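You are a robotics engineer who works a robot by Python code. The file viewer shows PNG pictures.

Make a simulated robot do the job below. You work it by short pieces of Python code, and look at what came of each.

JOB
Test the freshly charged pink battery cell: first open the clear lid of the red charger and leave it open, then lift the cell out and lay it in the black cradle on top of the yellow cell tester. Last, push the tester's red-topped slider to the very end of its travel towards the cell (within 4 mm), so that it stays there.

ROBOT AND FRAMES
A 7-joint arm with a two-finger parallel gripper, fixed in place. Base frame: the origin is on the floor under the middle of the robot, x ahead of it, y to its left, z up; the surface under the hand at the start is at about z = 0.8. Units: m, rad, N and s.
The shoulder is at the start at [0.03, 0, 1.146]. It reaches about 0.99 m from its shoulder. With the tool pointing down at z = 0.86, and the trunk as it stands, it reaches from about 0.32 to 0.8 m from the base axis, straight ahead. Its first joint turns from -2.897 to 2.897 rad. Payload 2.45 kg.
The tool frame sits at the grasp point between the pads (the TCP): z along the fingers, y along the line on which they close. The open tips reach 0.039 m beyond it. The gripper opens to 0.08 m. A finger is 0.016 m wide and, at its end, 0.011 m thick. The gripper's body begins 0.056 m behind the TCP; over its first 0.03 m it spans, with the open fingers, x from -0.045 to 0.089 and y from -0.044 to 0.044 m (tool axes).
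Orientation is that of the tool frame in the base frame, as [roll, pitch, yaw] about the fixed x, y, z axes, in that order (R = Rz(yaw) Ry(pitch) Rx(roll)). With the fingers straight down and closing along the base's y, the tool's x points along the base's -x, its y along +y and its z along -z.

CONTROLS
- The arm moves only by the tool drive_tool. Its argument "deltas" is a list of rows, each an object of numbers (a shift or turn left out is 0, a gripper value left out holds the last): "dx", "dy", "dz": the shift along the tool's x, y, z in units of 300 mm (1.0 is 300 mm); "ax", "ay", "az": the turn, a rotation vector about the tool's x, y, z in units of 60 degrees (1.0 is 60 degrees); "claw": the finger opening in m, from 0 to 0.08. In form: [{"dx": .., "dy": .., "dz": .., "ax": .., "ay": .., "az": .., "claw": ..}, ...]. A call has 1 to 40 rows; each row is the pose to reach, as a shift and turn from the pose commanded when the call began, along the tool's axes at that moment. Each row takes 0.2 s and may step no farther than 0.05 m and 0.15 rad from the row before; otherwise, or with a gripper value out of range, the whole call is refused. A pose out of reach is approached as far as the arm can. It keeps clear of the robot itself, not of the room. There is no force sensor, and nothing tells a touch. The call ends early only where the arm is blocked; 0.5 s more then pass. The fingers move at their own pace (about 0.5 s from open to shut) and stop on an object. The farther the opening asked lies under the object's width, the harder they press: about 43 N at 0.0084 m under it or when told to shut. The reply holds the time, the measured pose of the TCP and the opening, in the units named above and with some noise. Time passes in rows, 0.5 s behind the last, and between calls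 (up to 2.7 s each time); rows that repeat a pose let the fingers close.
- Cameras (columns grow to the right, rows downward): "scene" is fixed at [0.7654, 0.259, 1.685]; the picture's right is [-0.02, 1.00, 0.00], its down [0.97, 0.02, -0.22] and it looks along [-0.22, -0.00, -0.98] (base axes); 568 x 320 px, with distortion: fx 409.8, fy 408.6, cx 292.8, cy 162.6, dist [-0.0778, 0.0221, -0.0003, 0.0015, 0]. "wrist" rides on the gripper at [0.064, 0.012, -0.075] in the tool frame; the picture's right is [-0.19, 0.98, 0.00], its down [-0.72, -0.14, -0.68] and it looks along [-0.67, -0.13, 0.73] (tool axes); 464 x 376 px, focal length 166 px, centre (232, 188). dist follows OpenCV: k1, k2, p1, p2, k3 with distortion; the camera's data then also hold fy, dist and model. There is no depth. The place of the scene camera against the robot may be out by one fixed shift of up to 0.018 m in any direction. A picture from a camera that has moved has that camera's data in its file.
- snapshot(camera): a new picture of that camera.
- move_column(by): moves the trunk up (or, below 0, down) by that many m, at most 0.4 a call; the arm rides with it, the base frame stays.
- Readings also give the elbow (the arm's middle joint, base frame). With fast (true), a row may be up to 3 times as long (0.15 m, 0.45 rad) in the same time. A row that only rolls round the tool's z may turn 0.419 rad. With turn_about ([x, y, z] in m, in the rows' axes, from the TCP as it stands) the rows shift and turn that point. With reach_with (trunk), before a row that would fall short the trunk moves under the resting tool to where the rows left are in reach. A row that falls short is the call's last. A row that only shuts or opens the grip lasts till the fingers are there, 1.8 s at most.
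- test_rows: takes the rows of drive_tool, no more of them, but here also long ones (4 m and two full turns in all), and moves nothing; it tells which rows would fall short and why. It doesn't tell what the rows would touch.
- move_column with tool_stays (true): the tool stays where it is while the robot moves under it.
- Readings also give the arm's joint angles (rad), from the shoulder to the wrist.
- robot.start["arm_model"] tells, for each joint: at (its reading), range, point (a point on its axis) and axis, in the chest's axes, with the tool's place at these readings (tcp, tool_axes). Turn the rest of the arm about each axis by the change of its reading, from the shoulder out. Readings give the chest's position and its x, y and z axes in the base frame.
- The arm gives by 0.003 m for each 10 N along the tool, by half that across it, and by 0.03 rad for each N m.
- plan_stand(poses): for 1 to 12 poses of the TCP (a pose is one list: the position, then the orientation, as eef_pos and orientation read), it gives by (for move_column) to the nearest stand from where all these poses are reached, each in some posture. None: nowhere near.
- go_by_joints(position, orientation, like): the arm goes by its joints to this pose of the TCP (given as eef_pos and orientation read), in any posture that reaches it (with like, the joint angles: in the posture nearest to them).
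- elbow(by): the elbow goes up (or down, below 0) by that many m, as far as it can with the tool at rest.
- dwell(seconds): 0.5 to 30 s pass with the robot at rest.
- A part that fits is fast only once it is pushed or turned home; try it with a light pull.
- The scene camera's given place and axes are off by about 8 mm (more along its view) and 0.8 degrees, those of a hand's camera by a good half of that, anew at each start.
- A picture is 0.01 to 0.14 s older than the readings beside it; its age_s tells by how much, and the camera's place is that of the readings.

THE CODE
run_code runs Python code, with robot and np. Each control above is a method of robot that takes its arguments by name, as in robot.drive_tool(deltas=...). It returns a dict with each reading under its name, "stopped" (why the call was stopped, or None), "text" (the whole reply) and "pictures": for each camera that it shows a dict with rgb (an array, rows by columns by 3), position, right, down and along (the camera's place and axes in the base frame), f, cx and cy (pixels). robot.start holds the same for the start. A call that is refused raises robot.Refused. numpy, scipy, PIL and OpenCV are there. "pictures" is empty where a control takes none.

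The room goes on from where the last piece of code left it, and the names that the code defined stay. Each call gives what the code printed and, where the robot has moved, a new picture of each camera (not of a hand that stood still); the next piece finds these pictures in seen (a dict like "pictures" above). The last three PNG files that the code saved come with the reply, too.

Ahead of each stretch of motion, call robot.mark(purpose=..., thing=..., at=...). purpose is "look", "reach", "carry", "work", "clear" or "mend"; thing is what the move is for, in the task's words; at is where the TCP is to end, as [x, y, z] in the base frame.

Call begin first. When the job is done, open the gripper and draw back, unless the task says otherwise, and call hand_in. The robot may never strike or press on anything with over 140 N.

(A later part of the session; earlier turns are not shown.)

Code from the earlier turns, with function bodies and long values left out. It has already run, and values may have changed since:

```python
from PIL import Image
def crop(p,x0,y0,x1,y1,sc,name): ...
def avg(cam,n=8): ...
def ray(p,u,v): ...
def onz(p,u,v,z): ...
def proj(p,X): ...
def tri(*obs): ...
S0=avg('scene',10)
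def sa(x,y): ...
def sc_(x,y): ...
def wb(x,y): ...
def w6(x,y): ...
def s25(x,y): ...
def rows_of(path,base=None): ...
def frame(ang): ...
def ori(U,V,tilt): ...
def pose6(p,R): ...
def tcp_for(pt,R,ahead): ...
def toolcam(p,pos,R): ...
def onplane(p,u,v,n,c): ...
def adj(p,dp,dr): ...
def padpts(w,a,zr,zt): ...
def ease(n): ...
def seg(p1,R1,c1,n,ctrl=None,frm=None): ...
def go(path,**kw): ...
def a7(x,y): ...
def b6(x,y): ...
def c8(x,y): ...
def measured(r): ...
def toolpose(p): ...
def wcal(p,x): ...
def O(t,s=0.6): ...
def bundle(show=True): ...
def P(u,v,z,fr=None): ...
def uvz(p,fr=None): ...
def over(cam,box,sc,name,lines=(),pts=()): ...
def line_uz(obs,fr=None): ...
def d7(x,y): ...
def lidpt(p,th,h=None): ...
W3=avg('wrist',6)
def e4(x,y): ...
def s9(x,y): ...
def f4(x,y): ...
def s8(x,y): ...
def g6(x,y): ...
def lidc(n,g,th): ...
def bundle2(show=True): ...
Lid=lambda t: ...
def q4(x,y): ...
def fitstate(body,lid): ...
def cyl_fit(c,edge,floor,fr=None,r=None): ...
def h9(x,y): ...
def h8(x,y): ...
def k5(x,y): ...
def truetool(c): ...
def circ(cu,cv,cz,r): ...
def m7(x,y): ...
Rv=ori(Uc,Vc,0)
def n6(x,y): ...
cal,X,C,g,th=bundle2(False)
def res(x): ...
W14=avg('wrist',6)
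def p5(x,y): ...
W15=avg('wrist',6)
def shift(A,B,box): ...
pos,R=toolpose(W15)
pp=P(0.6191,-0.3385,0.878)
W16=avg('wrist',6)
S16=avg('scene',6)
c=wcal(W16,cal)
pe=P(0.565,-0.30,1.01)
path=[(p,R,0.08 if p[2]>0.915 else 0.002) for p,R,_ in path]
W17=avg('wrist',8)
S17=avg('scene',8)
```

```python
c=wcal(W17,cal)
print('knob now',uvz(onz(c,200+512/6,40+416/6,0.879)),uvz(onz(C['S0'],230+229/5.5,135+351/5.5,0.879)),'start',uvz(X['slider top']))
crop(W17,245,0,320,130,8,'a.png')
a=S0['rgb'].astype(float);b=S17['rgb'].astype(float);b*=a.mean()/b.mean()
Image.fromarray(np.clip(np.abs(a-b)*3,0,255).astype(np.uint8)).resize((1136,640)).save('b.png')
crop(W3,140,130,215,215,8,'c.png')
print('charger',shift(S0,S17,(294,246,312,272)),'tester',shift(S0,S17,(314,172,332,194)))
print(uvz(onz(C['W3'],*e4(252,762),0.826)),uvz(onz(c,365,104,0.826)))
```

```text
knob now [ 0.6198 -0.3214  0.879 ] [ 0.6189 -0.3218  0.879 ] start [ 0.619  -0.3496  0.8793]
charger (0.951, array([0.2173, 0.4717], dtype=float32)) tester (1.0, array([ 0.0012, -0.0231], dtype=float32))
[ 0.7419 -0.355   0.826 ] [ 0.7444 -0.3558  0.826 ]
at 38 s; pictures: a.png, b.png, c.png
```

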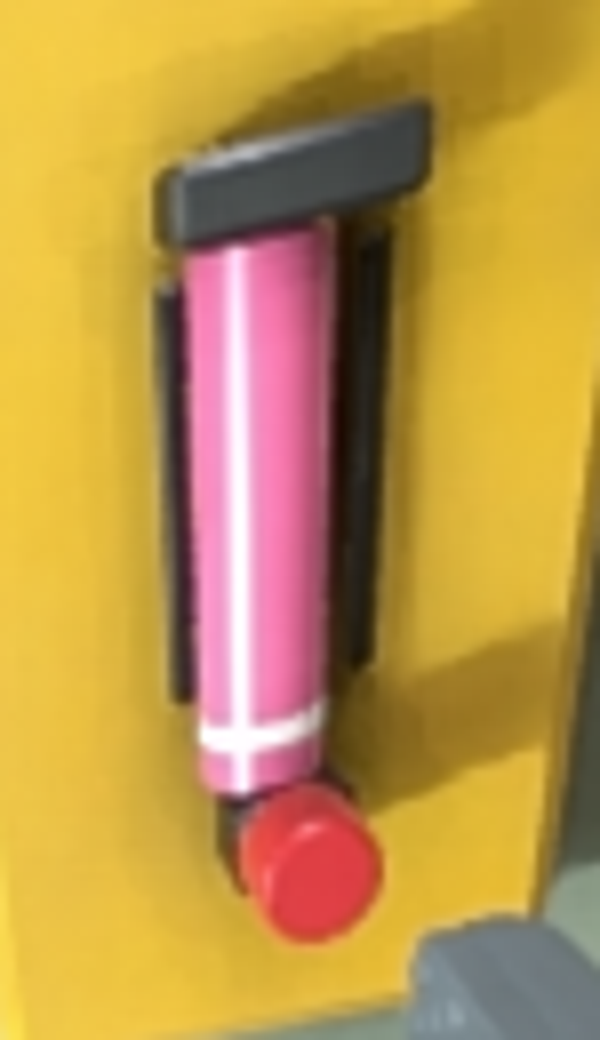

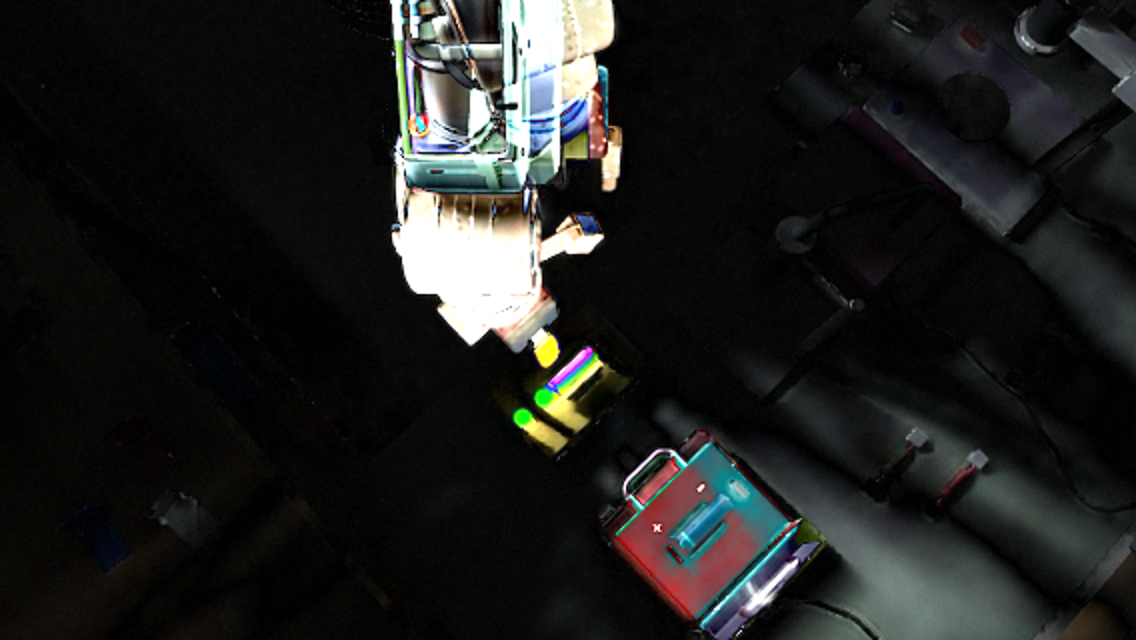

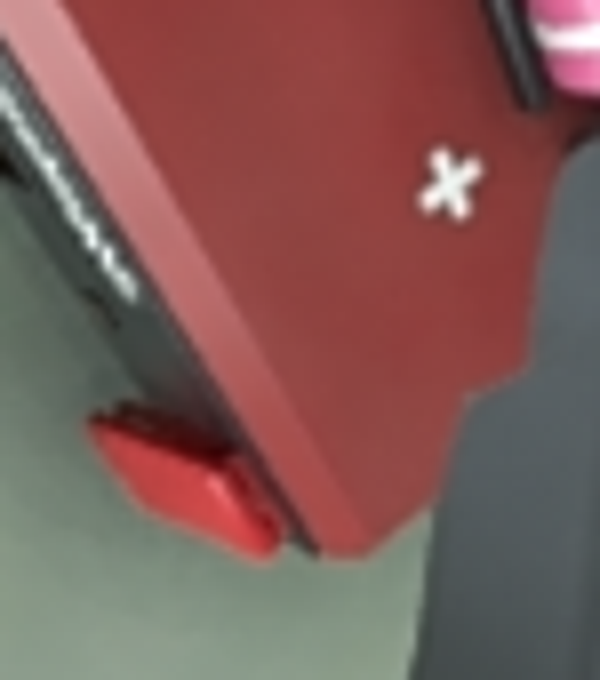

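Request:
hand_in()

```text
Handed in.
```

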